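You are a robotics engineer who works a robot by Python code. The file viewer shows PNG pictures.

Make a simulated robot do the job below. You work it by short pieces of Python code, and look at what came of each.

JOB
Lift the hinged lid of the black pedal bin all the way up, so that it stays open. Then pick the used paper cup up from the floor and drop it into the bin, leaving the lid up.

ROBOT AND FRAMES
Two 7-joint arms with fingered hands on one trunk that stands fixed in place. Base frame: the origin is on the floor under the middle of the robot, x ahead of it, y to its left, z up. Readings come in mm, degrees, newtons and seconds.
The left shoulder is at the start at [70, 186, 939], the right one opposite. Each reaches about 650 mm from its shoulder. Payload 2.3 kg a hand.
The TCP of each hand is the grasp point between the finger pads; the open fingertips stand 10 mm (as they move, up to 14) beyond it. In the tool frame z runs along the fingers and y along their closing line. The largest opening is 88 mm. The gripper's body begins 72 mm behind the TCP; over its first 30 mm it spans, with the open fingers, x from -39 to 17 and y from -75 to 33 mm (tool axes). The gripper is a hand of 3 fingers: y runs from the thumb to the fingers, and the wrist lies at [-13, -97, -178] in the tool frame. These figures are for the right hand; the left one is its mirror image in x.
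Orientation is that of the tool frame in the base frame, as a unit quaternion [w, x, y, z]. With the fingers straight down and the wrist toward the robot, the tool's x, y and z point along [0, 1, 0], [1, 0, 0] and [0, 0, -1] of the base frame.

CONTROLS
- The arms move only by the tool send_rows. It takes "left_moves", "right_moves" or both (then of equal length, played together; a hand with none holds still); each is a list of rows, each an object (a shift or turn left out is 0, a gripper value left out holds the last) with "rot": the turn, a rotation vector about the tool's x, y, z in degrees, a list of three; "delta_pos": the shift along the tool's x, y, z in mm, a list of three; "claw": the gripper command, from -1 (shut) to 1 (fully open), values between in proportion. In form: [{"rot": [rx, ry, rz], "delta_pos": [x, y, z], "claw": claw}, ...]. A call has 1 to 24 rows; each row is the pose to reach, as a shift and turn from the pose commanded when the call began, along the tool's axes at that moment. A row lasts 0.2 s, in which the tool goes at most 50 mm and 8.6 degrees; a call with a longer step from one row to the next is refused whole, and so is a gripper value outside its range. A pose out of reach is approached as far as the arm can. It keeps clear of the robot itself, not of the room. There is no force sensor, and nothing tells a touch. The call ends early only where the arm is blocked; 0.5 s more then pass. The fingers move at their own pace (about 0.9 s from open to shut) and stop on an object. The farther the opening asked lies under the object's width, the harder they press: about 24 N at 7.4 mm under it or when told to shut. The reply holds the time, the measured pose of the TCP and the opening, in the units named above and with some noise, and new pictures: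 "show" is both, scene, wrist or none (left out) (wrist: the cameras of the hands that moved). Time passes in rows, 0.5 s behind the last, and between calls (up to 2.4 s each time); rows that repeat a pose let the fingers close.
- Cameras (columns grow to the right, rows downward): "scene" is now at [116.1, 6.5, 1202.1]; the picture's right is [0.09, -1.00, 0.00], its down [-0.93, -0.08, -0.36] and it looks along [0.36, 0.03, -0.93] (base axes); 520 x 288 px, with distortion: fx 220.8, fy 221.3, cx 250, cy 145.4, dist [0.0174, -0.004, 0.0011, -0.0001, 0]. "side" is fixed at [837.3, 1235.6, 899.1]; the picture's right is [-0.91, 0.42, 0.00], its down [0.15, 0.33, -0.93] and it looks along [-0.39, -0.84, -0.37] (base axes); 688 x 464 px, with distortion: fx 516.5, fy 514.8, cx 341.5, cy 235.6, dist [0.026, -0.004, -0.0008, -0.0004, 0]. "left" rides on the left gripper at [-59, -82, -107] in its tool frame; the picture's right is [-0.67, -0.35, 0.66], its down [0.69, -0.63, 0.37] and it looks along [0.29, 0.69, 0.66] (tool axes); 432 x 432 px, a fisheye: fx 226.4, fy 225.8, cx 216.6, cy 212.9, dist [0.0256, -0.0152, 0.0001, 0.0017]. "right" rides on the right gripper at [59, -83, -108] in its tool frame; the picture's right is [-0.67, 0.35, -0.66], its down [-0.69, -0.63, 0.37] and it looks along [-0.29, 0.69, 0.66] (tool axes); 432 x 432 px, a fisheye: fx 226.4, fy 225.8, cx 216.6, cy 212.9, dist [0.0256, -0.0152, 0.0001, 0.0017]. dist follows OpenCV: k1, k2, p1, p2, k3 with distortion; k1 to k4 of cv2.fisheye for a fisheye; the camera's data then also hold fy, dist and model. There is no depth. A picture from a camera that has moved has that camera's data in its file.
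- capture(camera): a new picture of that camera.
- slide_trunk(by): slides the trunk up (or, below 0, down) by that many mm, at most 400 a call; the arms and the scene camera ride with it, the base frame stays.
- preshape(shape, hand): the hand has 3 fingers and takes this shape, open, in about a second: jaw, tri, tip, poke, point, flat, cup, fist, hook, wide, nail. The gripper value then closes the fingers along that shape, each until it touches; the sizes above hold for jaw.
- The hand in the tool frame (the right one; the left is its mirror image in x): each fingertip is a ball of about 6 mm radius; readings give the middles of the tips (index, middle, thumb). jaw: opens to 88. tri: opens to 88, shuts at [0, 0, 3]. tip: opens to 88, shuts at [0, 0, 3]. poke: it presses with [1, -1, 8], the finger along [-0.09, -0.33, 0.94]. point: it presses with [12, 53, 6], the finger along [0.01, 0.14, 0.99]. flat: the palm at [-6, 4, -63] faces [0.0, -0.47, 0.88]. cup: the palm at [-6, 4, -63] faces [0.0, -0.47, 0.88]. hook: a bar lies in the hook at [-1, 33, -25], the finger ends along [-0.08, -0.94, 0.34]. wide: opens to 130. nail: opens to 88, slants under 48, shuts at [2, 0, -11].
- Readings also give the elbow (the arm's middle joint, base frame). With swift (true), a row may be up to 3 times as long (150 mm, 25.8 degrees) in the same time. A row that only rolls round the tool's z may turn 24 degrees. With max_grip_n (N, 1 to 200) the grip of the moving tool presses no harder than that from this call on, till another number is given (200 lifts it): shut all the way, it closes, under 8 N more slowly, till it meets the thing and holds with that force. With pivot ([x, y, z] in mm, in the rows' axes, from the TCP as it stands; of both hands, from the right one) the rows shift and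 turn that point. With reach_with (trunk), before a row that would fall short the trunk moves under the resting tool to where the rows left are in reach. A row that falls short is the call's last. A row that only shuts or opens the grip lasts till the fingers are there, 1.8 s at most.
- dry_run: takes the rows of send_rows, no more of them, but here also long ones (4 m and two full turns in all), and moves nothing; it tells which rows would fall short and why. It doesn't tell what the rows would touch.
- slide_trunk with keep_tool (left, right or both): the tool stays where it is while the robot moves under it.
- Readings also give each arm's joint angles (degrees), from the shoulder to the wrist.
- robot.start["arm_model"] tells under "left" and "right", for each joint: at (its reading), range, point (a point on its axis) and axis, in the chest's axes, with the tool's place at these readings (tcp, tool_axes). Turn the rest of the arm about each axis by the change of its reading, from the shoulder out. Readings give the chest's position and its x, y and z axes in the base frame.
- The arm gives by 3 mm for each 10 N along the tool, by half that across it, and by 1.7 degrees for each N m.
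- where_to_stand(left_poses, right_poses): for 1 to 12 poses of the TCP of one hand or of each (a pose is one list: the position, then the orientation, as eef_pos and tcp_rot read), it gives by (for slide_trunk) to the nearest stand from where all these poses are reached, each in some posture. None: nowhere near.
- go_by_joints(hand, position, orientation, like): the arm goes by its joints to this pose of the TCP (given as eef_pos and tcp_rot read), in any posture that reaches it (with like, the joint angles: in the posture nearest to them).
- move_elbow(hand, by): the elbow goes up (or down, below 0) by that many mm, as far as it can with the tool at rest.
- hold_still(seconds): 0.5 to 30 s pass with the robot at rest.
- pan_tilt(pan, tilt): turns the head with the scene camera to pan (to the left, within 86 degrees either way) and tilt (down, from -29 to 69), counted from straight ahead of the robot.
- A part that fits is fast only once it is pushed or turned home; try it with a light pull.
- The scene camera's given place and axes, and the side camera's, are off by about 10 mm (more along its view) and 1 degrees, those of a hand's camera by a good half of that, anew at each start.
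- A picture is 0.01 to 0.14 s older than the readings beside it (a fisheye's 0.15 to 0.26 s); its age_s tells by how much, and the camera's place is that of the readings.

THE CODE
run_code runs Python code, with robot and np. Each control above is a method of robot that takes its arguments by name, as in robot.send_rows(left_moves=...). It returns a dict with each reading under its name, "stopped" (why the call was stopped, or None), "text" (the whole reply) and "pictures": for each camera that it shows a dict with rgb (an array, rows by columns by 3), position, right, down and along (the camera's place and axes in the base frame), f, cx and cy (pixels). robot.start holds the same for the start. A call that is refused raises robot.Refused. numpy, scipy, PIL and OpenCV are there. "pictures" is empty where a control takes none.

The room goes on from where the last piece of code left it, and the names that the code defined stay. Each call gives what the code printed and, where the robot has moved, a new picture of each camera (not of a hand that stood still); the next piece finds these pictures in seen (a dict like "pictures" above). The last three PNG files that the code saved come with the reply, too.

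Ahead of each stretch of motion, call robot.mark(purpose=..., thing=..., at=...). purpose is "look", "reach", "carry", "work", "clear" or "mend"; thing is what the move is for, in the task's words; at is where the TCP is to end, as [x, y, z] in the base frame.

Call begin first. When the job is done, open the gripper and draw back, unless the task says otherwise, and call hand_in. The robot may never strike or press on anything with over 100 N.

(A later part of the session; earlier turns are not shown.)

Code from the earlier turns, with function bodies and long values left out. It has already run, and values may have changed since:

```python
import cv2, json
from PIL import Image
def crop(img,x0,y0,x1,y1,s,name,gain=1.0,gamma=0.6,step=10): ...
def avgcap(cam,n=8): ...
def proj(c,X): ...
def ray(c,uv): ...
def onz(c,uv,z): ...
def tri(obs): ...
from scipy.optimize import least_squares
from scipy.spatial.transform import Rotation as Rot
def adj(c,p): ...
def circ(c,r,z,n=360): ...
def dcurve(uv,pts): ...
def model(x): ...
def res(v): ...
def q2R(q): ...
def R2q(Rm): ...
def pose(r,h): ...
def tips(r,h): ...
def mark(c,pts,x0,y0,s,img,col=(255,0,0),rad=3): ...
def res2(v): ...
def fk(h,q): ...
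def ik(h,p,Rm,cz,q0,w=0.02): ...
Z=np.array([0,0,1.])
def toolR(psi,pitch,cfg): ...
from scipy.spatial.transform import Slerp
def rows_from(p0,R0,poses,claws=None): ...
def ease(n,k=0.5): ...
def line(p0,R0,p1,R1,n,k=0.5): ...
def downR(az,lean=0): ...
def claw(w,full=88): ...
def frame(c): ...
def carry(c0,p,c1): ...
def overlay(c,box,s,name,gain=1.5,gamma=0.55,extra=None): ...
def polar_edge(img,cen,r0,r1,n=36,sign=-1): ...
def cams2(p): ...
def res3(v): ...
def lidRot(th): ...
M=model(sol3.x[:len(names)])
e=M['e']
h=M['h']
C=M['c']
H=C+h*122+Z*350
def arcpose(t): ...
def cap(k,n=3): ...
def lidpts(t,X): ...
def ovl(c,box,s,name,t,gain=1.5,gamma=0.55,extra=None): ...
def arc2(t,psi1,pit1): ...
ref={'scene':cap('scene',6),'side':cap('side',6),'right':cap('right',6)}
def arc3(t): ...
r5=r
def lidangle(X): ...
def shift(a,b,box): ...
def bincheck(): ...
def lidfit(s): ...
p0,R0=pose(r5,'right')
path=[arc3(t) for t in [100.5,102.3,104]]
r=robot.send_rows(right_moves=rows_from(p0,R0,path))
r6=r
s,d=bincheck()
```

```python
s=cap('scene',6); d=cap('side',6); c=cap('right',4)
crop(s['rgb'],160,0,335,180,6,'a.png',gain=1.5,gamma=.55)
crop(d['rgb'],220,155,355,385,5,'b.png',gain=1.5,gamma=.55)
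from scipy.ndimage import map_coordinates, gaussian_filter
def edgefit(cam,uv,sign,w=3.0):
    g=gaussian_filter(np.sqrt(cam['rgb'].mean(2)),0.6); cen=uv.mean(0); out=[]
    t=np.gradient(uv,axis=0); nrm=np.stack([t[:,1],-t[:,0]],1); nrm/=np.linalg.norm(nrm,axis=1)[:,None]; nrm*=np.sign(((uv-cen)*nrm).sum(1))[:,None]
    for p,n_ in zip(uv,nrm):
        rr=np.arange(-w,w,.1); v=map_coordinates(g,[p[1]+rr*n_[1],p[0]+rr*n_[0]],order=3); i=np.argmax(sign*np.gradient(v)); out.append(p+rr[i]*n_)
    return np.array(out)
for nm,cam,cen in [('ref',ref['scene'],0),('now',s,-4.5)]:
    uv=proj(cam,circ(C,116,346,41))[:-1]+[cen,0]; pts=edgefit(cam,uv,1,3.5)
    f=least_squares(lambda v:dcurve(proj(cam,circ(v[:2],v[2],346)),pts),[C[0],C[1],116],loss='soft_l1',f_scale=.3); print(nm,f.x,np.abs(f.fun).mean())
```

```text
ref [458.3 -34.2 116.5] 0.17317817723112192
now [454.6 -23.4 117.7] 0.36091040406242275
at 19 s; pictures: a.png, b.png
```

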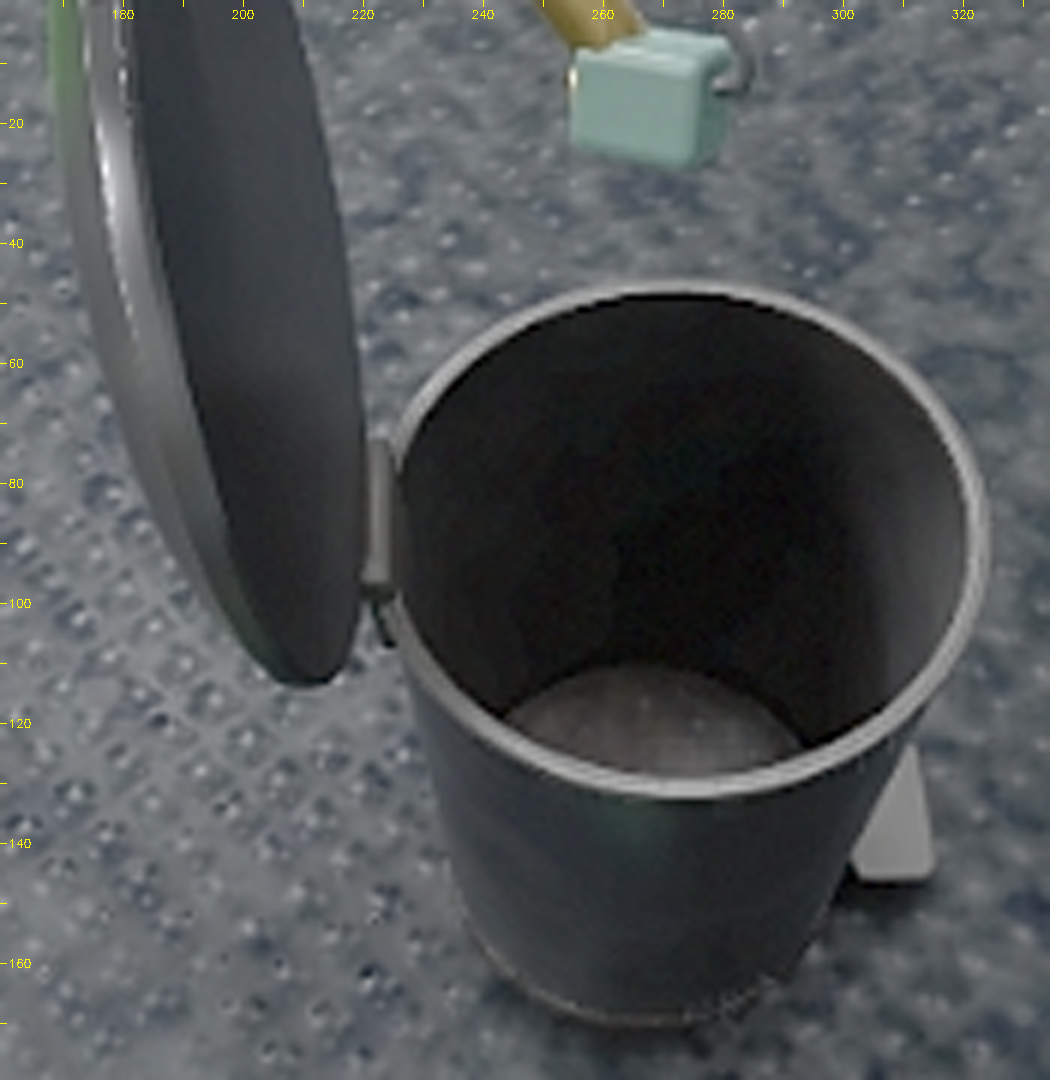

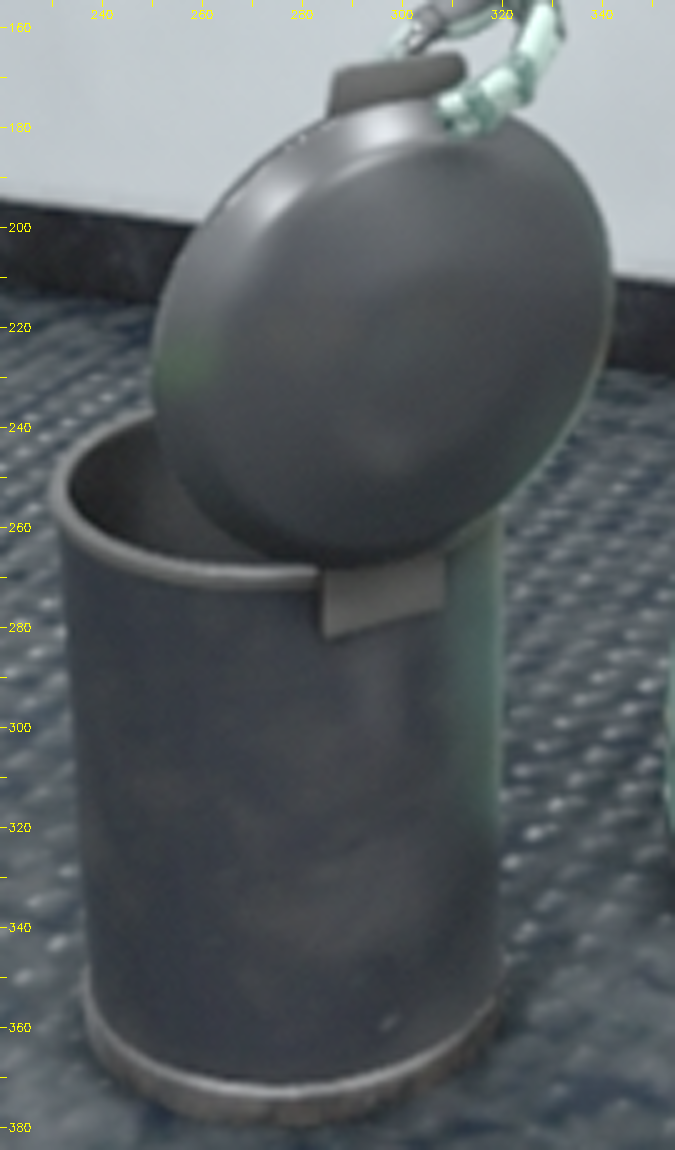

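```python
from scipy.interpolate import CubicSpline
from scipy.spatial.transform import RotationSpline
def spline(keys,tk,n):
    cs=CubicSpline(tk,[k[0] for k in keys],bc_type='natural'); sl=Slerp(tk,Rot.from_matrix([k[1] for k in keys]))
    return [(cs(t),sl(min(t,tk[-1])).as_matrix()) for t in n]
def steps(p0,R0,path):
    a=[(p0,R0)]+path
    return [round(float(np.linalg.norm(b[0]-c[0]))) for b,c in zip(a,a[1:])],[round(float(np.degrees(Rot.from_matrix(b[1].T@c[1]).magnitude())),1) for b,c in zip(a,a[1:])]
p0,R0=pose(r6,'right')
back=[arc3(t) for t in [102.8,101.4,100,98.8]]
P0,Q0=back[-1]
Rend=toolR(15,50,'A')
keys=[(P0,Q0),(P0-Q0[:,2]*62+Z*18,Q0),(np.array([385,-40,665.]),Slerp([0,1],Rot.from_matrix([Q0,Rend]))(0.45).as_matrix()),(np.array([410,-240,590.]),Rend)]
away=spline(keys,[0,3,8,14],[0.5,1.2,2.1,3,4,5,6,7,8,9,10,11,12,12.9,13.6,14])
path=back+away
cl=[None,None,None,claw(50),claw(62)]+[claw(62)]*4+[1]*(len(path)-9)
print(steps(p0,R0,path))
lidcloud=lidpts(96,np.vstack([circ(C,125.5,347,90),circ(C,123,360,90),circ(C,105,372,90)]+[[M['tn']+(M['tf']-M['tn'])*u+h*v for u in np.linspace(0,1,15) for v in [0,8,16]]]))
for (p,Rm),w in zip(path,[30,30,30,40,55,62,62,62,62]+[88]*20):
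    pts=p+np.array([[5,w/2+6,3],[-9,w/2+6,3],[0,-w/2-6,2],[0,w/2+14,-25],[59,-83,-108]])@Rm.T
    print(p,np.linalg.norm(pts[:,None]-lidcloud[None],axis=2).min(1))
print(robot.dry_run(right_moves=rows_from(p0,R0,path,cl))['text'])
```

```text
([4, 6, 6, 5, 14, 19, 22, 20, 23, 28, 32, 36, 37, 37, 36, 36, 36, 32, 25, 14], [0.8, 1.5, 1.4, 1.2, 0.0, 0.0, 0.0, 0.0, 8.1, 8.1, 8.1, 8.1, 8.1, 8.3, 8.3, 8.3, 8.3, 7.5, 5.8, 3.3])
[428.3 144.5 598.5] [38.4 47.   7.7 50.8 85.1]
[429.3 138.5 599.9] [34.1 42.2  2.9 45.1 89.2]
[430.3 132.5 601.1] [30.4 36.9  4.8 39.3 93.2]
[431.2 127.3 602. ] [30.9 36.8  8.5 39.4 96.6]
[421.3 126.8 611.6] [ 42.6  45.   19.8  48.7 103.5]
[408.  125.3 624.7] [ 47.4  51.3  26.9  58.8 115.3]
[392.8 120.6 640.1] [ 49.7  55.8  37.4  70.1 133.2]
[381.5 110.4 652.9] [ 53.6  60.   52.9  79.3 152.5]
[374.6  90.7 663.2] [ 57.9  64.2  73.2  86.7 170.5]
[373.   63.7 669.2] [ 66.6  73.1 107.5  95.7 188.7]
[375.2  31.5 671.3] [ 76.6  84.1 135.1 103.3 207.3]
[379.7  -3.8 669.8] [ 97.1 105.5 162.3 119.  225.8]
[385. -40. 665.] [124.9 134.3 190.6 142.3 244.2]
[390.  -75.3 657.2] [156.3 166.4 218.1 170.3 261.2]
[ 394.6 -109.5  646.8] [188.1 199.2 244.6 201.3 277.5]
[ 398.8 -142.9  634.4] [219.9 231.8 270.  233.1 293.2]
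[ 402.7 -175.6  620.4] [253.4 265.9 294.8 265.6 309. ]
[ 406.  -204.7  607. ] [284.8 297.8 316.5 296.5 323.6]
[ 408.6 -227.2  596.2] [310.  323.3 333.2 321.6 335.5]
[ 410. -240.  590.] [324.7 338.1 342.7 336.3 342.6]
right hand would fall short: row 10, 11, 12, 13, 14, 15, 16, 17, 18, 19, 20 (row 10: joint 1, 5 at its end (1 is at the shoulder); short by 29.0 mm and 8.0 degrees; another posture of the arm reaches the last pose; with reach_with the robot looks for a place from which the rows are in reach)
right fingertips at the last pose, as now bent (base frame): [[427.0, -226.0, 601.0], [434.0, -239.0, 600.0], [398.0, -248.0, 571.0]]
at 19 s; pictures: scene, side
```

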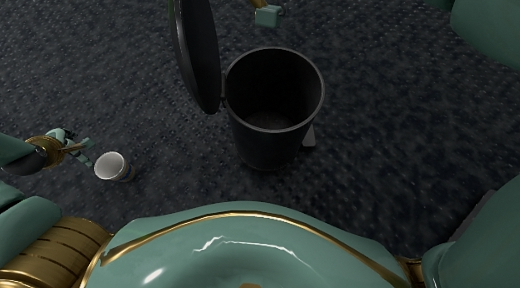

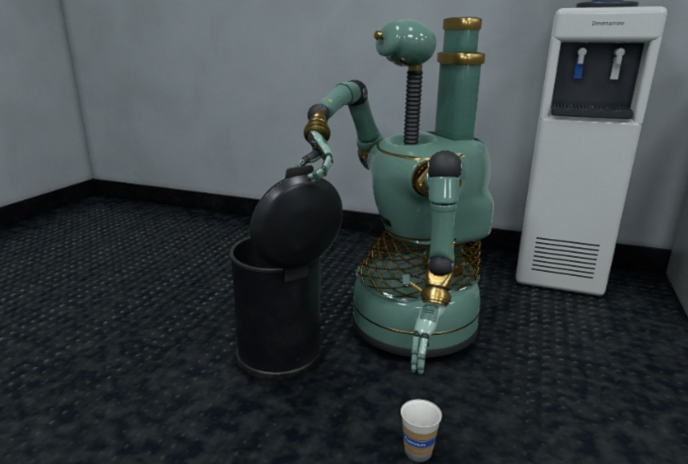

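```python
for k1,k2,k3 in [((P0+Z*36-e*18,Q0),(np.array([435,10,650.]),arcpose(72)[1]),(np.array([440,-200,570.]),arcpose(40)[1])),
                 ((P0+Z*36-e*18,arcpose(92)[1]),(np.array([445,10,645.]),arcpose(66)[1]),(np.array([440,-200,570.]),arcpose(40)[1]))]:
    keys=[(P0,Q0),k1,k2,k3]
    away=spline(keys,[0,3,7,12],[0.6,1.3,2.1,3,4,5,6,7,8,9,10,10.9,11.6,12])
    path=back+away
    cl=[None,None,None,claw(50),claw(62)]+[claw(62)]*4+[1]*(len(path)-9)
    print(steps(p0,R0,path))
    for (p,Rm),w in zip(path,[30,30,30,40,55,62,62,62,62]+[88]*20):
        pts=p+np.array([[5,w/2+6,3],[-9,w/2+6,3],[0,-w/2-6,2],[0,w/2+14,-25],[59,-83,-108]])@Rm.T
        print(p,np.linalg.norm(pts[:,None]-lidcloud[None],axis=2).min(1))
    t=robot.dry_run(right_moves=rows_from(p0,R0,path,cl))['text']; print(t)
    if t.startswith('every'): break
```

```text
([4, 6, 6, 5, 10, 11, 11, 12, 20, 28, 34, 38, 41, 43, 46, 43, 34, 19], [0.8, 1.5, 1.4, 1.2, 0.0, 0.0, 0.0, 0.0, 5.8, 5.8, 5.8, 5.8, 6.0, 6.0, 6.0, 5.4, 4.2, 2.4])
[428.3 144.5 598.5] [38.4 47.   7.7 50.8 85.1]
[429.3 138.5 599.9] [34.1 42.2  2.9 45.1 89.2]
[430.3 132.5 601.1] [30.4 36.9  4.8 39.3 93.2]
[431.2 127.3 602. ] [30.9 36.8  8.5 39.4 96.6]
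[426.1 129.9 609.9] [43.9 47.2 17.6 50.6 98.9]
[420.6 131.9 618.8] [ 51.8  54.2  21.   58.7 103.3]
[415.8 131.2 628.4] [ 52.2  56.6  24.9  62.4 110.8]
[413.5 124.3 638. ] [ 48.1  54.8  35.9  62.1 122.5]
[415.7 106.8 646.6] [ 40.   49.4  53.2  58.4 134. ]
[421.3  80.3 652.1] [ 41.6  52.6  88.2  62.  150.5]
[428.5  47.3 653.5] [ 49.1  60.8 116.1  67.9 171.6]
[435.  10. 650.] [ 74.2  84.3 148.4  88.1 196.4]
[439.2 -29.6 641. ] [107.8 116.8 183.  118.7 225.4]
[441.3 -70.8 627.3] [142.3 151.6 219.9 155.3 256.3]
[ 441.8 -113.2  610.2] [181.  190.1 258.7 192.8 288.6]
[ 441.3 -152.1  592.7] [218.7 227.9 294.2 229.8 318.3]
[ 440.5 -182.5  578.3] [249.4 258.9 321.2 260.3 341.7]
[ 440. -200.  570.] [267.3 277.  336.1 278.2 355.1]
every row is in reach
right fingertips at the last pose, as now bent (base frame): [[439.0, -180.0, 582.0], [449.0, -187.0, 589.0], [448.0, -214.0, 550.0]]
at 19 s; pictures: scene, side
```

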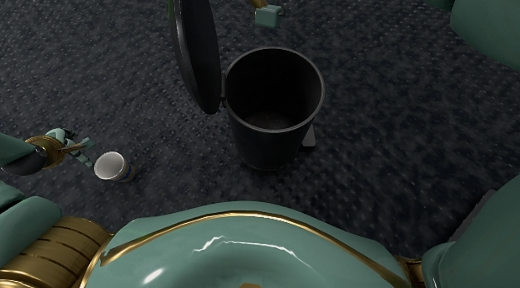

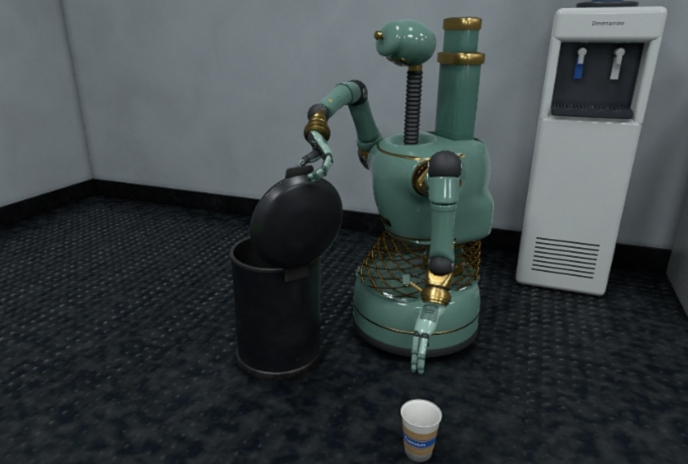

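```python
keys=[(P0,Q0),(P0+Z*36-e*18,Q0),(np.array([435,10,650.]),arcpose(72)[1]),(np.array([430,-240,560.]),arcpose(36)[1])]
away=spline(keys,[0,3,7,13],[0.6,1.3,2.1,3,4,5,6,7,8,9,10,11,11.9,12.6,13])
path=back+away
cl=[None,None,None,claw(50),claw(62)]+[claw(62)]*4+[1]*(len(path)-9)
print(steps(p0,R0,path))
t=robot.dry_run(right_moves=rows_from(p0,R0,path,cl))['text']; print(t)
if t.startswith('every'):
    robot.mark(purpose='clear',thing='lid of the black pedal bin',at=[float(x) for x in path[-1][0]])
    r=robot.send_rows(right_moves=rows_from(p0,R0,path,cl)); r7=r
    print(r['text'])
    s,d=bincheck(); lidfit(s)
    ovl(s,(130,0,350,180),4,'b.png',96)
    ovl(d,(200,110,380,390),3,'c.png',96)
```

```text
([4, 6, 6, 5, 10, 11, 11, 12, 20, 28, 34, 38, 40, 42, 44, 46, 42, 33, 19], [0.8, 1.5, 1.4, 1.2, 0.0, 0.0, 0.0, 0.0, 5.8, 5.8, 5.8, 5.8, 5.6, 5.6, 5.6, 5.6, 5.1, 3.9, 2.3])
every row is in reach
right fingertips at the last pose, as now bent (base frame): [[430.0, -221.0, 573.0], [440.0, -229.0, 579.0], [438.0, -253.0, 539.0]]
time: 23.1
left_eef_pos: [281.7, 452.5, 255.7]
left_tcp_rot: [-0.002, 0.381, 0.925, 0.001]
left_gripper_width: 87.6
left_shape: jaw
left_fingertips: [[-5.0, 49.0, 1.9], [8.4, 50.2, 2.9], [0.2, -50.3, 1.4]]
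left_joint angles: [134.7, 45.2, -37.7, 116.4, -14.9, 34.5, 4.9]
left_elbow: [190.2, 360.4, 643.9]
right_eef_pos: [431.0, -239.0, 558.3]
right_tcp_rot: [0.389, 0.158, 0.806, 0.417]
right_gripper_width: 82.8
right_shape: jaw
right_fingertips: [[5.0, 49.5, 3.1], [-8.5, 50.1, 2.9], [-0.1, -49.5, 1.0]]
right_joint angles: [169.1, 78.0, 0.0, 98.4, -143.9, 52.0, 33.3]
right_elbow: [104.5, -411.8, 590.3]
right joints allow a turn about the tool's z of: [0.0, -200.0]
trunk travel left (down, up): [-107.0, 733.0]
chest position: [2.6, -0.5, 549.4]
chest axes: [[1.0, 0.0, -0.0031], [0.0, 1.0, 0.0001], [0.0031, -0.0001, 1.0]]
head pan, tilt: [5.1, 68.8]
scene floor [0.20999999344348907, -0.15000000596046448] rim [-0.9599999785423279, 1.8300000429153442] side rim [1.9199999570846558, -0.33000001311302185] side hinge [0.3199999928474426, 0.36000001430511475] side base [1.649999976158142, -0.3100000023841858]
[36, 39, 44, 40, 37, 40, 42, 41, 38, 36, 30, 28, 28, 29, 27, 56, 44, 40, 40, 39, 39, 40, 40, 66, 63, 53, 51, 50, 59, 39, 30, 13, 16, 16, 16, 16, 18, 18, 17, 18, 18, 18, 18, 18, 18, 19, 19, 19, 19, 19, 20, 19, 19, 23, 38, 41, 36, 31, 33, 37, 40, 39, 38, 41, 44]
93 [205.9 220. ]
96 [196.6 218.1]
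99 [187.6 216.1]
102 [178.5 214. ]
105 [169.8 212.2]
108 [161.1 209.9]
111 [152.8 207.8]
at 23 s; pictures: scene, right, side, b.png, c.png
```

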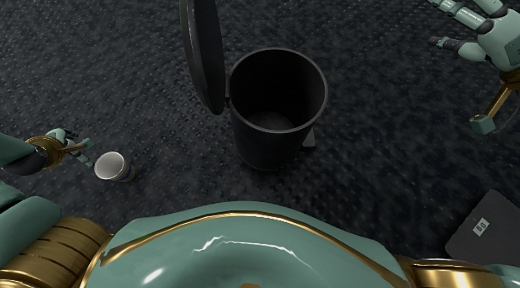

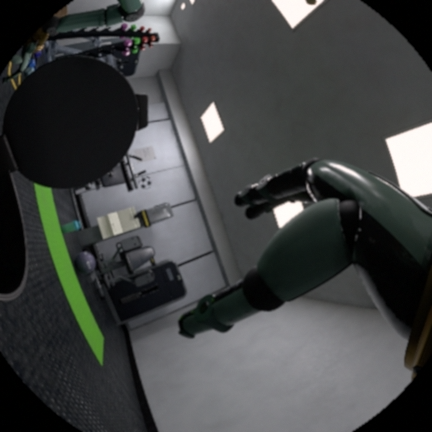

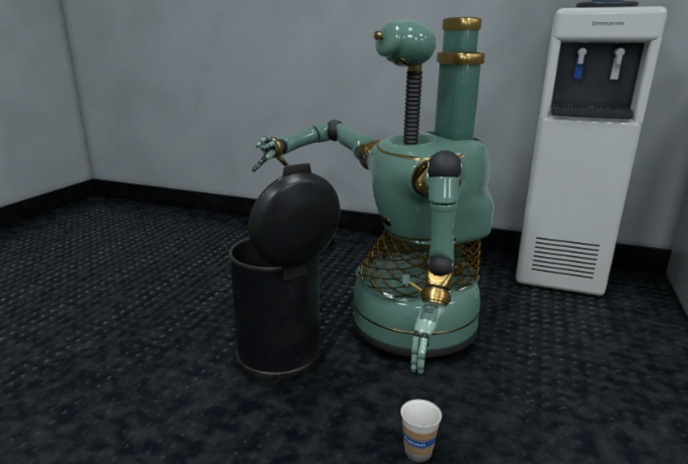

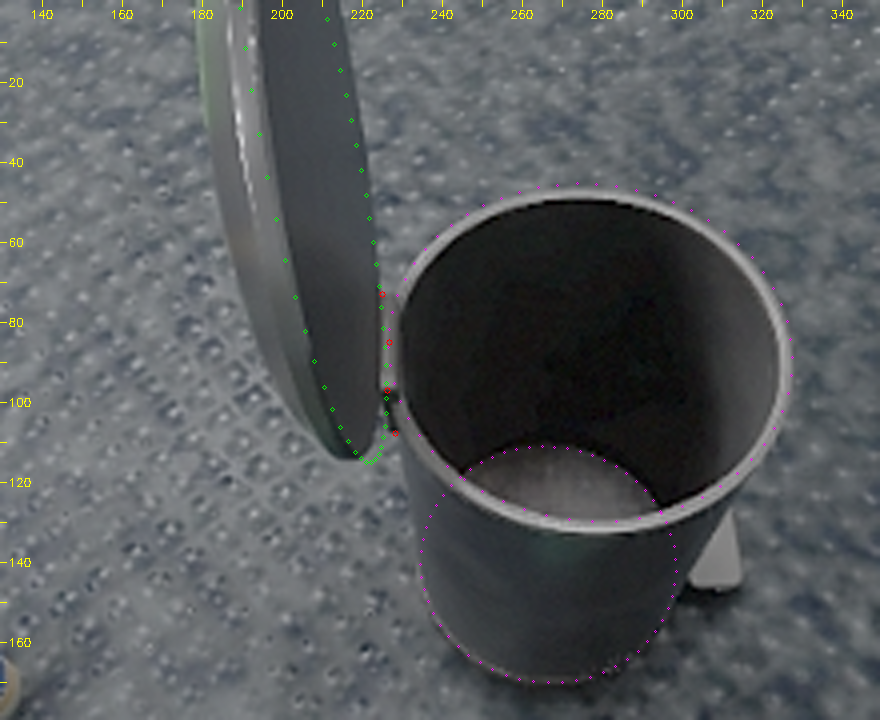

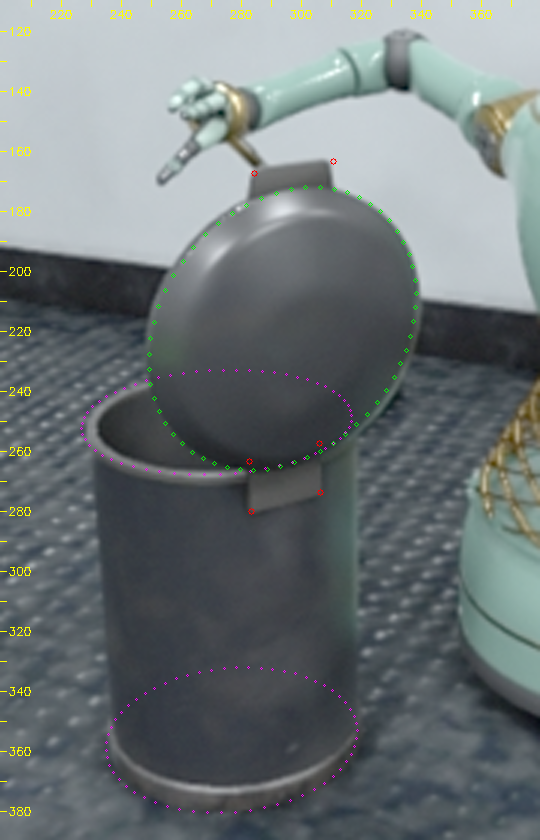

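```python
s=cap('scene',6); d=cap('side',6); l=cap('left',6)
uv=proj(s,circ([455,-33],116,346,41))[:-1]; pts=edgefit(s,uv,1,3)
f=least_squares(lambda v:dcurve(proj(s,circ(v[:2],v[2],346)),pts),[C[0],C[1],116],loss='soft_l1',f_scale=.3); print('bin',f.x); BC=np.array([f.x[0]+.8,f.x[1],0])
tl7=tips(r7,'left'); cr=circ([M['ux'],M['uy']],M['ur'],M['uz'],40)
for cam,box,sc,nm in [(d,(385,320,460,464),6,'a.png'),(s,(40,115,145,195),8,'b.png'),(l,(160,170,340,340),5,'c.png')]:
    im=crop(cam['rgb'],*box,sc,nm,gamma=.7); mark(cam,tl7,box[0],box[1],sc,im,(255,0,0)); mark(cam,cr,box[0],box[1],sc,im,(0,255,0),1); Image.fromarray(im).save(nm)
CUP=np.array([M['ux'],M['uy'],0])
pL0,RL0=pose(r7,'left')
RG=downR(45); yd=RG[:,1]; PG=CUP+yd*40.5+Z*93
UP=260
def tcp_for(cxy,z,az): Rm=downR(az); return np.array([cxy[0],cxy[1],z])+Rm[:,1]*40.5,Rm
keys=[(PG+Z*(120+UP),RG),tcp_for((335,350),690,25),tcp_for((385,170),765,-3),tcp_for((440,5),725,-22),tcp_for(BC[:2]+[0,-8],590,-28),tcp_for(BC[:2]+[0,-8],470,-28)]
tk=[0,6.5,11.5,16,19.5,22.5]
carry_path=spline(keys,tk,[0.6,1.5,2.5,3.5,4.5,5.5,6.5,7.5,8.5,9.5,10.5,11.5,12.5,13.5,14.5,15.5,16.5,17.5,18.5,19.5,20.5,21.4,22.1,22.5])
print(steps(*keys[0],carry_path))
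test=[(PG,RG),(PG+Z*120,RG)]+[(p-Z*UP,Rm) for p,Rm in carry_path[2:]]
print(robot.dry_run(left_moves=rows_from(pL0,RL0,test))['text'])
q=np.array(r7['left_joint angles'])
for p,Rm in test:
    q,er=ik('left',p,Rm,550,q); J=fk('left',q)[2]+[4,0,550+UP]; cb=p+Z*UP-Rm[:,1]*40.5-Z*93
    cupc=np.vstack([circ(cb,30,cb[2],16),circ(cb,46,cb[2]+111,16)])
    fa=np.array([J[3]+(J[5]-J[3])*u for u in np.linspace(0,1,8)]+[J[5]+(p+Z*UP-J[5])*u for u in np.linspace(0,1,8)])
    print(q,round(er,1),'cup bottom',cb,'cup-lid',round(np.linalg.norm(cupc[:,None]-lidcloud[None],axis=2).min()),'arm-lid',round(np.linalg.norm(fa[:,None]-lidcloud[None],axis=2).min()))
```

```text
bin [453.  -33.1 116.5]
([25, 37, 41, 40, 40, 40, 40, 42, 43, 45, 46, 47, 47, 46, 43, 40, 39, 41, 43, 43, 41, 36, 27, 16], [1.8, 2.8, 3.1, 3.1, 3.1, 3.1, 3.1, 5.6, 5.6, 5.6, 5.6, 5.6, 4.2, 4.2, 4.2, 4.2, 3.0, 1.7, 1.7, 1.7, 0.0, 0.0, 0.0, 0.0])
left hand would fall short: row 16 (row 16: the arm would meet the robot's body; short by 9.0 mm and 1.0 degrees; another posture of the arm reaches the last pose; with reach_with the robot looks for a place from which the rows are in reach)
left fingertips at the last pose, as now bent (base frame): [[528.0, -88.0, 209.0], [536.0, -76.0, 208.0], [444.0, -37.0, 210.0]]
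[ 65.6  44.   -0.1  57.2 -26.7  25.2  37.5] 0.1 cup bottom [281.6 468.1 260. ] cup-lid 332 arm-lid 317
[108.   41.1 -31.3  92.3 -32.8  30.8  38.7] 0.0 cup bottom [281.6 468.1 380. ] cup-lid 319 arm-lid 351
[134.2  30.1 -42.1 109.  -43.8  25.   39.5] 0.0 cup bottom [301.4 434.  472.5] cup-lid 278 arm-lid 336
[144.   26.4 -42.4 113.  -48.8  19.1  40.4] 0.0 cup bottom [309.5 417.8 507.4] cup-lid 265 arm-lid 322
[153.7  24.  -40.1 115.8 -53.   11.2  40.9] 0.0 cup bottom [317.8 398.9 540.2] cup-lid 254 arm-lid 305
[162.4  22.7 -35.4 117.8 -54.6   2.   40.2] 0.0 cup bottom [326.3 376.5 570.2] cup-lid 232 arm-lid 287
[168.   20.4 -29.7 119.  -45.2  -5.3  31.2] 0.1 cup bottom [335. 350. 597.] cup-lid 206 arm-lid 267
[168.   11.  -28.  119.2  18.4  -9.4 -28.7] 0.3 cup bottom [343.3 320.4 619.9] cup-lid 181 arm-lid 242
[168.    2.  -25.8 118.8  37.5 -16.3 -43.9] 0.0 cup bottom [352.3 286.8 638.9] cup-lid 152 arm-lid 217
[168.   -6.  -22.8 117.3  45.1 -22.8 -47.3] 0.0 cup bottom [362.1 249.9 653.9] cup-lid 119 arm-lid 193
[168.  -12.2 -18.6 114.5  48.1 -27.8 -46.2] 0.0 cup bottom [373.  210.7 665. ] cup-lid 88 arm-lid 173
[167.4 -16.7 -13.6 110.2  48.8 -31.2 -43.1] 0.0 cup bottom [385. 170. 672.] cup-lid 64 arm-lid 158
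[165.7 -21.   -8.9 104.4  48.6 -33.4 -38. ] 0.0 cup bottom [398.1 127.8 674.8] cup-lid 60 arm-lid 153
[162.9 -21.   -1.6  97.5  40.7 -32.1 -28.4] 0.0 cup bottom [411.5  87.1 672.1] cup-lid 57 arm-lid 156
[158.  -21.    4.7  90.3  32.4 -30.5 -20.2] 0.0 cup bottom [424.2  49.8 662.5] cup-lid 60 arm-lid 164
[151.6 -21.   10.   83.7  23.8 -28.3 -13.7] 0.0 cup bottom [435.3  18.1 644.5] cup-lid 75 arm-lid 171
[144.2 -21.   14.7  78.7  12.9 -24.7  -5.9] 0.0 cup bottom [443.6  -6.8 617. ] cup-lid 88 arm-lid 175
[136.2 -21.   18.5  75.3  -1.6 -20.3   4.9] 0.0 cup bottom [448.9 -24.6 580.8] cup-lid 105 arm-lid 175
[127.4 -21.   20.7  72.4 -18.  -16.1  16.8] 0.0 cup bottom [452.  -35.6 539.6] cup-lid 113 arm-lid 171
[118.2 -21.   21.2  68.8 -35.  -12.9  28.9] 0.0 cup bottom [453.8 -41.1 497. ] cup-lid 105 arm-lid 162
[109.1 -21.   21.2  64.3 -56.1 -11.7  46.3] 0.1 cup bottom [454.2 -43.5 455.8] cup-lid 111 arm-lid 149
[100.6 -21.   20.4  58.9 -69.5 -11.4  56.4] 0.0 cup bottom [454.2 -43.1 420. ] cup-lid 121 arm-lid 136
[ 93.7 -21.   19.5  53.3 -74.9 -11.3  59.1] 0.0 cup bottom [454.  -41.9 392.6] cup-lid 106 arm-lid 124
[ 89.4 -21.   19.   49.2 -75.4 -11.3  57.9] 0.0 cup bottom [453.8 -41.1 377. ] cup-lid 99 arm-lid 115
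at 23 s; pictures: scene, side, a.png, b.png, c.png
```

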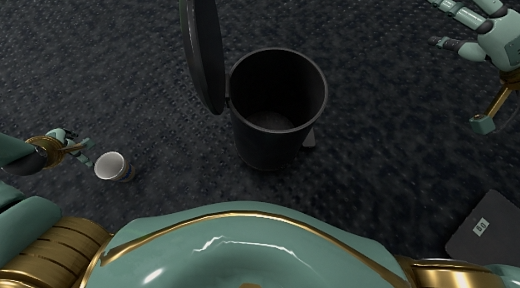

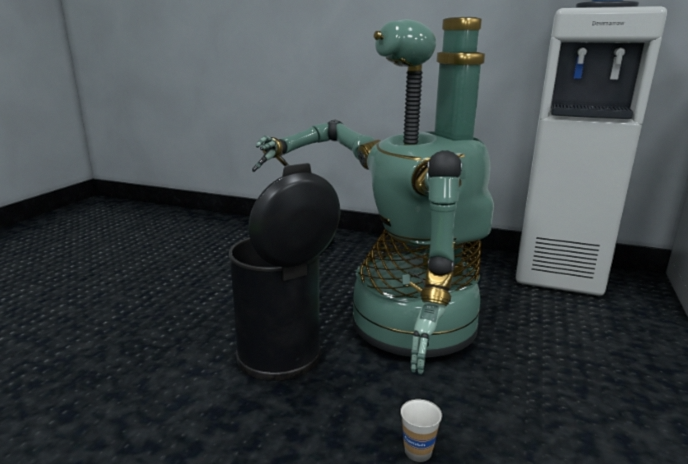

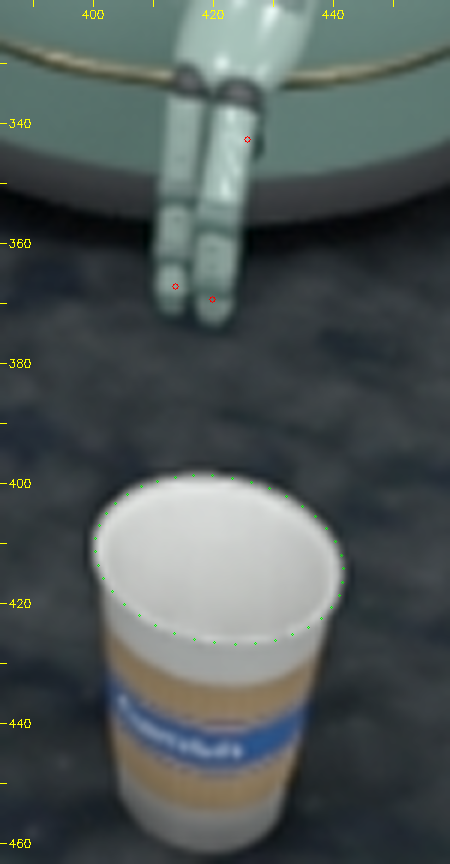

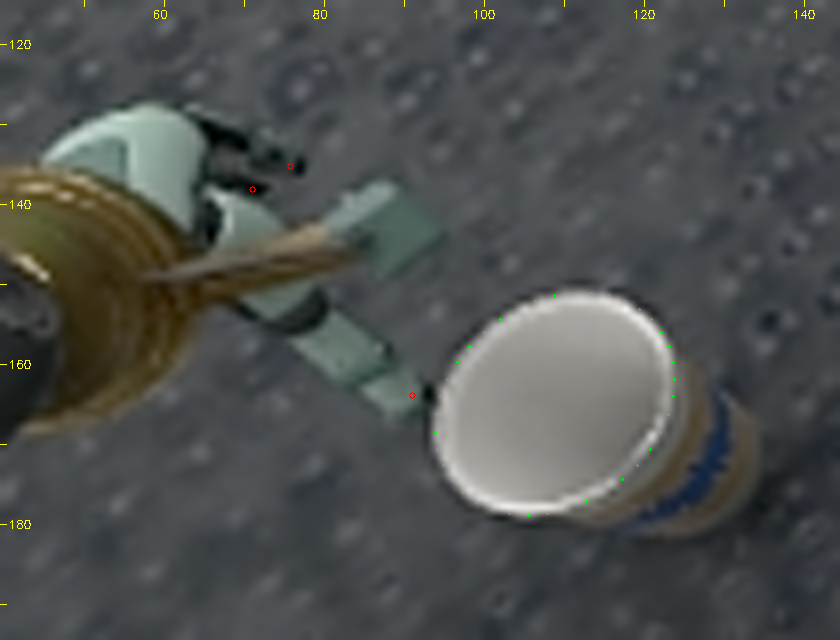

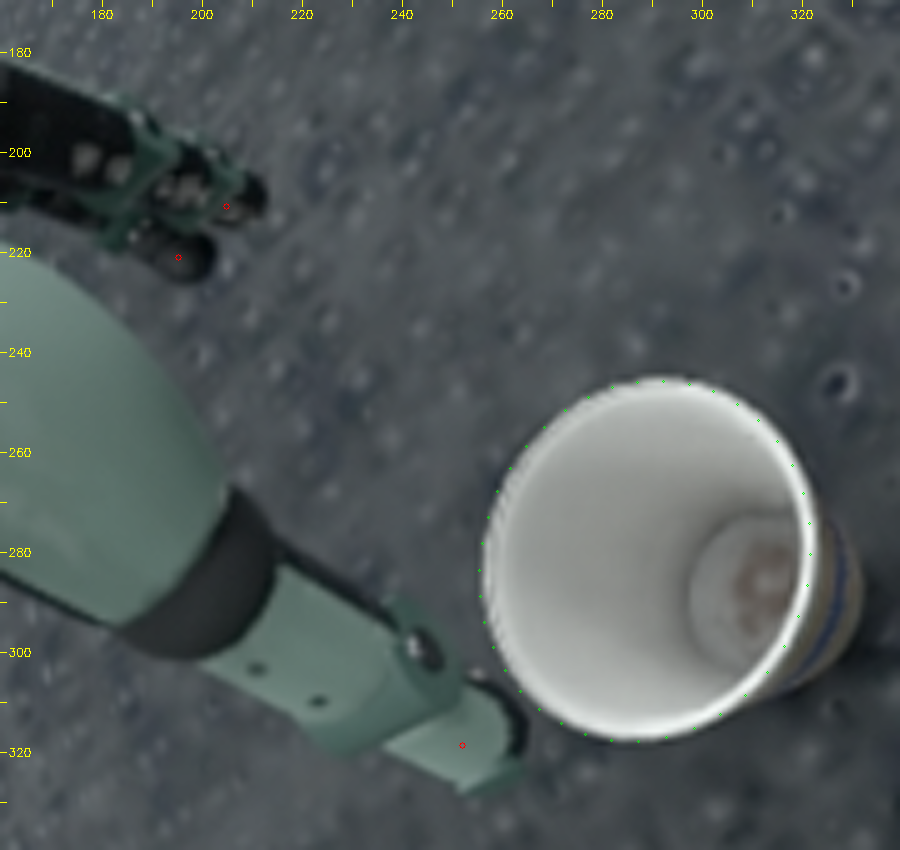

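```python
def plan(UP,az1,az2,zend,off=(0,0)):
    T=BC[:2]+off
    keys=[(PG+Z*(120+UP),RG),tcp_for((335,350),690,25),tcp_for((380,170),760,az1),tcp_for((T[0]-18,T[1]+42),720,az2*.9),tcp_for(T,595,az2),tcp_for(T,zend,az2)]
    return keys,spline(keys,tk,[0.6,1.5,2.5,3.5,4.5,5.5,6.5,7.5,8.5,9.5,10.5,11.5,12.5,13.5,14.5,15.5,16.5,17.5,18.5,19.5,20.5,21.4,22.1,22.5])
for UP,az1,az2,zend,off in [(290,-3,-28,485,(-8,0)),(290,-10,-40,485,(-8,0)),(260,-10,-40,470,(-8,0)),(320,-10,-40,505,(-8,0))]:
    keys,cp=plan(UP,az1,az2,zend,off)
    test=[(PG,RG),(PG+Z*120,RG)]+[(p-Z*UP,Rm) for p,Rm in cp[2:]]
    print(UP,az1,az2,robot.dry_run(left_moves=rows_from(pL0,RL0,test))['text'][:200])
```

```text
290 -3 -28 left hand would fall short: row 20 (row 20: the arm would meet the robot's body; short by 36.0 mm and 1.0 degrees; another posture of the arm reaches the last pose; with reach_with the robot looks for
290 -10 -40 every row is in reach
left fingertips at the last pose, as now bent (base frame): [[509.0, -95.0, 194.0], [519.0, -85.0, 193.0], [437.0, -27.0, 195.0]]
260 -10 -40 left hand would fall short: row 18 (row 18: the arm would meet the robot's body; short by 23.0 mm and 1.0 degrees; another posture of the arm reaches the last pose; with reach_with the robot looks for
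320 -10 -40 every row is in reach
left fingertips at the last pose, as now bent (base frame): [[509.0, -95.0, 184.0], [519.0, -85.0, 183.0], [437.0, -27.0, 185.0]]
at 23 s; pictures: scene, side
```

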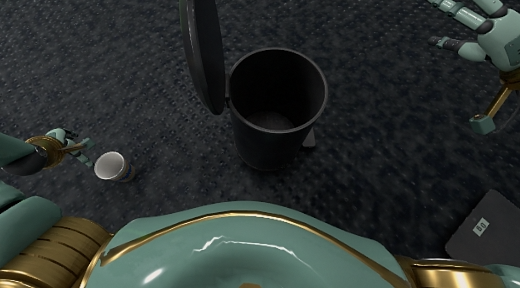

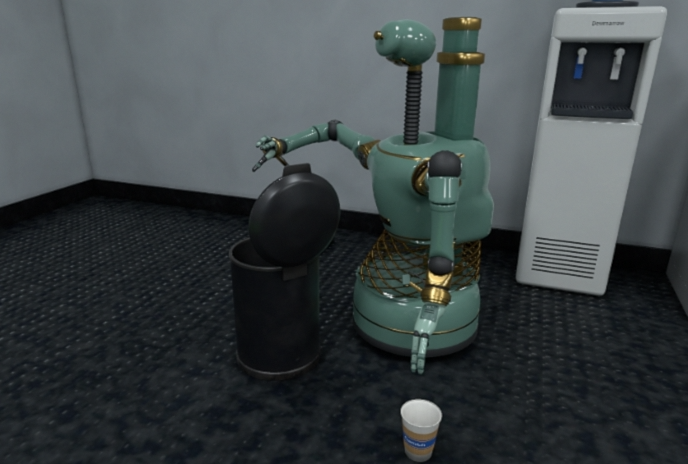

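```python
LEAN=9
def nearR(az):
    Rm=downR(az)@Rot.from_rotvec([np.radians(LEAN),0,0]).as_matrix()
    if Rm[2,1]<0: Rm=downR(az)@Rot.from_rotvec([-np.radians(LEAN),0,0]).as_matrix()
    return Rm
def tcp_for(cxy,z,az): return np.array([cxy[0],cxy[1],z])-downR(az)[:,1]*40.5,nearR(az)
PG,RG=tcp_for(CUP,94,48); print(PG,RG.round(2).tolist(),PG+RG@[13,-97,-178])
def plan(UP,az1,az2,zend,xm):
    T=BC[:2]
    keys=[(PG+Z*(110+UP),RG),tcp_for((xm-60,370),690,28),tcp_for((xm,180),762,3),tcp_for((T[0]-2,T[1]+42),722,az2*.85),tcp_for(T+[0,-5],595,az2),tcp_for(T+[0,-5],zend,az2)]
    return keys,spline(keys,tk,[0.6,1.5,2.5,3.5,4.5,5.5,6.5,7.5,8.5,9.5,10.5,11.5,12.5,13.5,14.5,15.5,16.5,17.5,18.5,19.5,20.5,21.4,22.1,22.5])
for UP,az1,az2,zend,xm in [(300,3,-22,455,440),(340,3,-22,455,440),(340,3,-32,455,440)]:
    keys,cp=plan(UP,az1,az2,zend,xm)
    test=[(PG,RG),(PG+Z*110,RG)]+[(p-Z*UP,Rm) for p,Rm in cp[2:]]
    print(UP,az1,az2,robot.dry_run(left_moves=rows_from(pL0,RL0,test))['text'][:200])
UP=340; keys,cp=plan(UP,3,-22,455,440); print(steps(*keys[0],cp))
q=np.array(r7['left_joint angles'])
for p,Rm in [(PG,RG),(PG+Z*110,RG)]+[(p-Z*UP,Rm) for p,Rm in cp]:
    q,er=ik('left',p,Rm,550,q); J=fk('left',q)[2]+[4,0,550+UP]; y2=Rm[:,1]*[1,1,0]; cb=p+Z*UP+y2/np.linalg.norm(y2)*40.5-Z*94
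    cupc=np.vstack([circ(cb,30,cb[2],16),circ(cb,46,cb[2]+111,16)])
    fa=np.array([J[3]+(J[5]-J[3])*u for u in np.linspace(0,1,8)]+[J[5]+(p+Z*UP-J[5])*u for u in np.linspace(0,1,8)])
    print(q,round(er,1),'cup bottom',cb,'cup-lid',round(np.linalg.norm(cupc[:,None]-lidcloud[None],axis=2).min()),'arm-lid',round(np.linalg.norm(fa[:,None]-lidcloud[None],axis=2).min()))
```

```text
[254.5 438.   94. ] [[-0.74, 0.66, 0.1], [0.67, 0.73, 0.12], [0.0, 0.16, -0.99]] [162.1 354.9 254.6]
300 3 -22 left hand would fall short: row 12, 13, 14, 15, 16, 17, 18, 19, 20, 21, 22, 23, 24 (row 12: the arm would meet the robot's body; short by 17.0 mm and 2.0 degrees; another posture of the arm reaches th
340 3 -22 every row is in reach
left fingertips at the last pose, as now bent (base frame): [[458.0, -46.0, 122.0], [464.0, -34.0, 121.0], [369.0, -5.0, 107.0]]
340 3 -32 every row is in reach
left fingertips at the last pose, as now bent (base frame): [[456.0, -47.0, 122.0], [465.0, -36.0, 121.0], [376.0, 9.0, 107.0]]
([17, 26, 29, 29, 30, 31, 34, 37, 39, 40, 41, 41, 40, 39, 37, 35, 35, 37, 40, 43, 45, 42, 33, 19], [1.8, 2.8, 3.1, 3.1, 3.1, 3.1, 3.1, 5.0, 5.0, 5.0, 5.0, 5.0, 4.8, 4.8, 4.8, 4.8, 2.9, 0.9, 0.9, 0.9, 0.0, 0.0, 0.0, 0.0])
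[65.7 37.9 -2.3 86.7 -2.6 60.7 22.4] 0.0 cup bottom [281.6 468.1 340. ] cup-lid 324 arm-lid 311
[ 97.5  34.8 -27.6 118.   -9.7  67.2  27.4] 0.0 cup bottom [281.6 468.1 450. ] cup-lid 315 arm-lid 329
[101.6  32.7 -30.4 120.8 -11.3  66.6  27.4] 0.0 cup bottom [291.  462.7 464.1] cup-lid 308 arm-lid 326
[107.4  29.3 -34.  124.4 -13.9  65.3  27.5] 0.0 cup bottom [305.  454.2 485.2] cup-lid 298 arm-lid 320
[113.7  25.1 -37.4 127.9 -16.9  63.1  27.9] 0.0 cup bottom [320.3 443.4 508.4] cup-lid 287 arm-lid 312
[119.8  20.6 -39.7 130.9 -19.8  60.2  28.3] 0.0 cup bottom [335.6 430.4 531.3] cup-lid 276 arm-lid 302
[125.7  15.7 -40.8 133.6 -22.3  56.7  28.8] 0.0 cup bottom [350.6 414.4 553.6] cup-lid 264 arm-lid 290
[131.5  10.4 -40.5 136.  -24.2  52.5  29.6] 0.0 cup bottom [365.4 394.5 575.2] cup-lid 241 arm-lid 275
[137.2   4.6 -38.4 138.1 -25.2  47.6  30.8] 0.0 cup bottom [380. 370. 596.] cup-lid 216 arm-lid 256
[143.3  -0.4 -35.1 139.5 -27.6  42.8  31.9] 0.0 cup bottom [394.8 339.  615.7] cup-lid 186 arm-lid 235
[149.2  -5.3 -29.9 140.2 -29.3  37.6  33.7] 0.0 cup bottom [408.6 303.5 633.6] cup-lid 156 arm-lid 213
[154.6  -9.4 -23.  139.9 -30.1  32.1  35.9] 0.0 cup bottom [421.1 264.4 648.8] cup-lid 121 arm-lid 193
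[159.  -12.6 -15.3 138.7 -30.3  27.1  38.2] 0.0 cup bottom [431.7 222.9 660.6] cup-lid 87 arm-lid 175
[161.9 -15.2  -7.4 136.6 -29.8  23.1  40.3] 0.0 cup bottom [440. 180. 668.] cup-lid 61 arm-lid 161
[163.2 -18.   -0.1 133.9 -28.7  20.3  42.1] 0.0 cup bottom [445.7 137.  670.3] cup-lid 56 arm-lid 152
[162.8 -21.    6.  130.8 -26.9  19.1  42.6] 0.0 cup bottom [449.2  95.3 666.8] cup-lid 52 arm-lid 147
[160.  -21.   12.2 127.3 -16.   18.3  31.4] 0.0 cup bottom [451.1  56.9 656.8] cup-lid 54 arm-lid 145
[154.7 -21.   16.7 123.8  -5.4  19.8  18.6] 0.0 cup bottom [451.7  23.3 639.6] cup-lid 71 arm-lid 143
[147.1 -21.   20.3 120.    6.8  23.3   4.2] 0.0 cup bottom [452.2  -2.4 614.4] cup-lid 84 arm-lid 139
[137.4 -21.   22.6 115.6  16.7  28.7  -8.1] 0.0 cup bottom [453.  -19.9 581.9] cup-lid 101 arm-lid 134
[126.1 -21.   22.7 110.3  19.5  34.4 -14.9] 0.0 cup bottom [453.5 -31.5 543.5] cup-lid 112 arm-lid 128
[114.2 -21.   20.9 103.6  18.2  38.8 -18.4] 0.0 cup bottom [453.8 -38.1 501. ] cup-lid 103 arm-lid 119
[101.8 -21.   18.1  94.8  16.5  41.5 -20.8] 0.0 cup bottom [454.  -40.3 455.8] cup-lid 108 arm-lid 104
[ 90.4 -21.   14.7  84.7  14.2  41.8 -21.7] 0.0 cup bottom [454.  -40.  413.6] cup-lid 115 arm-lid 90
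[ 81.1 -20.6  12.   74.9  12.3  40.4 -22.5] 0.0 cup bottom [453.9 -38.9 380.2] cup-lid 98 arm-lid 78
[ 75.5 -20.3  10.5  68.2  11.3  38.9 -23.1] 0.0 cup bottom [453.8 -38.1 361. ] cup-lid 93 arm-lid 72
at 23 s; pictures: scene, side
```

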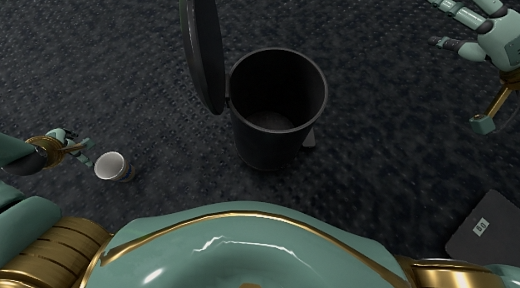

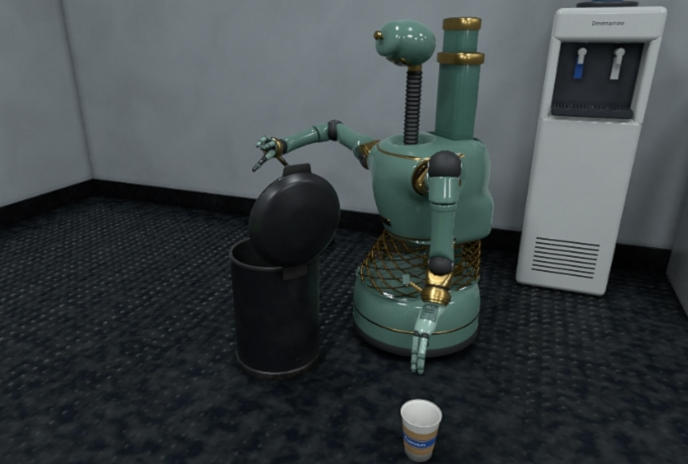

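```python
p0,R0=pose(r7,'left')
keys=[(p0,R0),(PG+Z*62+[2,1,0],RG),(PG+Z*25,RG),(PG,RG)]
path=spline(keys,[0,4,5.7,8],[0.7,1.7,2.8,4,5,6,7,8])
print(steps(p0,R0,path),[p for p,_ in path])
cl=[claw(38)]*len(path)
robot.mark(purpose='reach',thing='used paper cup',at=[float(x) for x in PG])
r=robot.send_rows(left_moves=rows_from(p0,R0,path,cl)); r8=r
print(r['text'])
s=cap('scene'); d=cap('side'); l=cap('left'); t8=tips(r,'left'); print(t8,np.linalg.norm((t8-CUP)[:,:2],axis=1))
for cam,box,sc,nm in [(d,(385,340,470,464),6,'a.png'),(s,(60,115,165,205),8,'b.png'),(l,(120,110,340,340),4,'c.png')]:
    im=crop(cam['rgb'],*box,sc,nm,gamma=.7); mark(cam,t8,box[0],box[1],sc,im,(255,0,0)); mark(cam,cr,box[0],box[1],sc,im,(0,255,0),1); Image.fromarray(im).save(nm)
```

```text
([19, 27, 29, 30, 23, 18, 12, 8], [1.6, 2.3, 2.6, 2.8, 0.0, 0.0, 0.0, 0.0]) [array([276.1, 449.5, 238. ]), array([268.6, 445.4, 212.9]), array([261.6, 441.7, 185.5]), array([256.5, 439. , 156. ]), array([254.9, 438.2, 132.7]), array([254.5, 438. , 114.2]), array([254.4, 438. , 102.4]), array([254.5, 438. ,  94. ])]
time: 25.1
left_eef_pos: [252.2, 439.0, 94.2]
left_tcp_rot: [0.03, 0.359, 0.93, 0.072]
left_gripper_width: 34.3
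left_shape: jaw
left_fingertips: [[-4.8, 25.6, 3.5], [9.3, 25.1, 2.7], [0.4, -24.2, 3.1]]
left_joint angles: [64.3, 50.5, 13.1, 86.8, -8.8, 59.7, 7.4]
left_elbow: [195.2, 359.7, 463.7]
right_eef_pos: [431.3, -239.0, 558.6]
right_tcp_rot: [0.389, 0.158, 0.807, 0.416]
right_gripper_width: 82.8
right_shape: jaw
right_fingertips: [[5.0, 49.5, 3.1], [-8.5, 50.1, 2.9], [-0.1, -49.5, 1.0]]
right_joint angles: [169.2, 77.8, -0.1, 98.4, -143.9, 51.9, 33.4]
right_elbow: [102.8, -409.8, 588.6]
left joints allow a turn about the tool's z of: [110.0, -140.0]
trunk travel left (down, up): [-107.0, 733.0]
chest position: [2.5, -0.5, 549.3]
chest axes: [[1.0, 0.0, -0.003], [0.0, 1.0, 0.0001], [0.003, -0.0001, 1.0]]
head pan, tilt: [5.1, 68.8]
[[273.1 454.9  94.7]
 [262.3 463.9  95.4]
 [236.2 421.9  87.4]] [15.8 19.8 64.8]
at 25 s; pictures: scene, left, side, a.png, b.png, c.png
```

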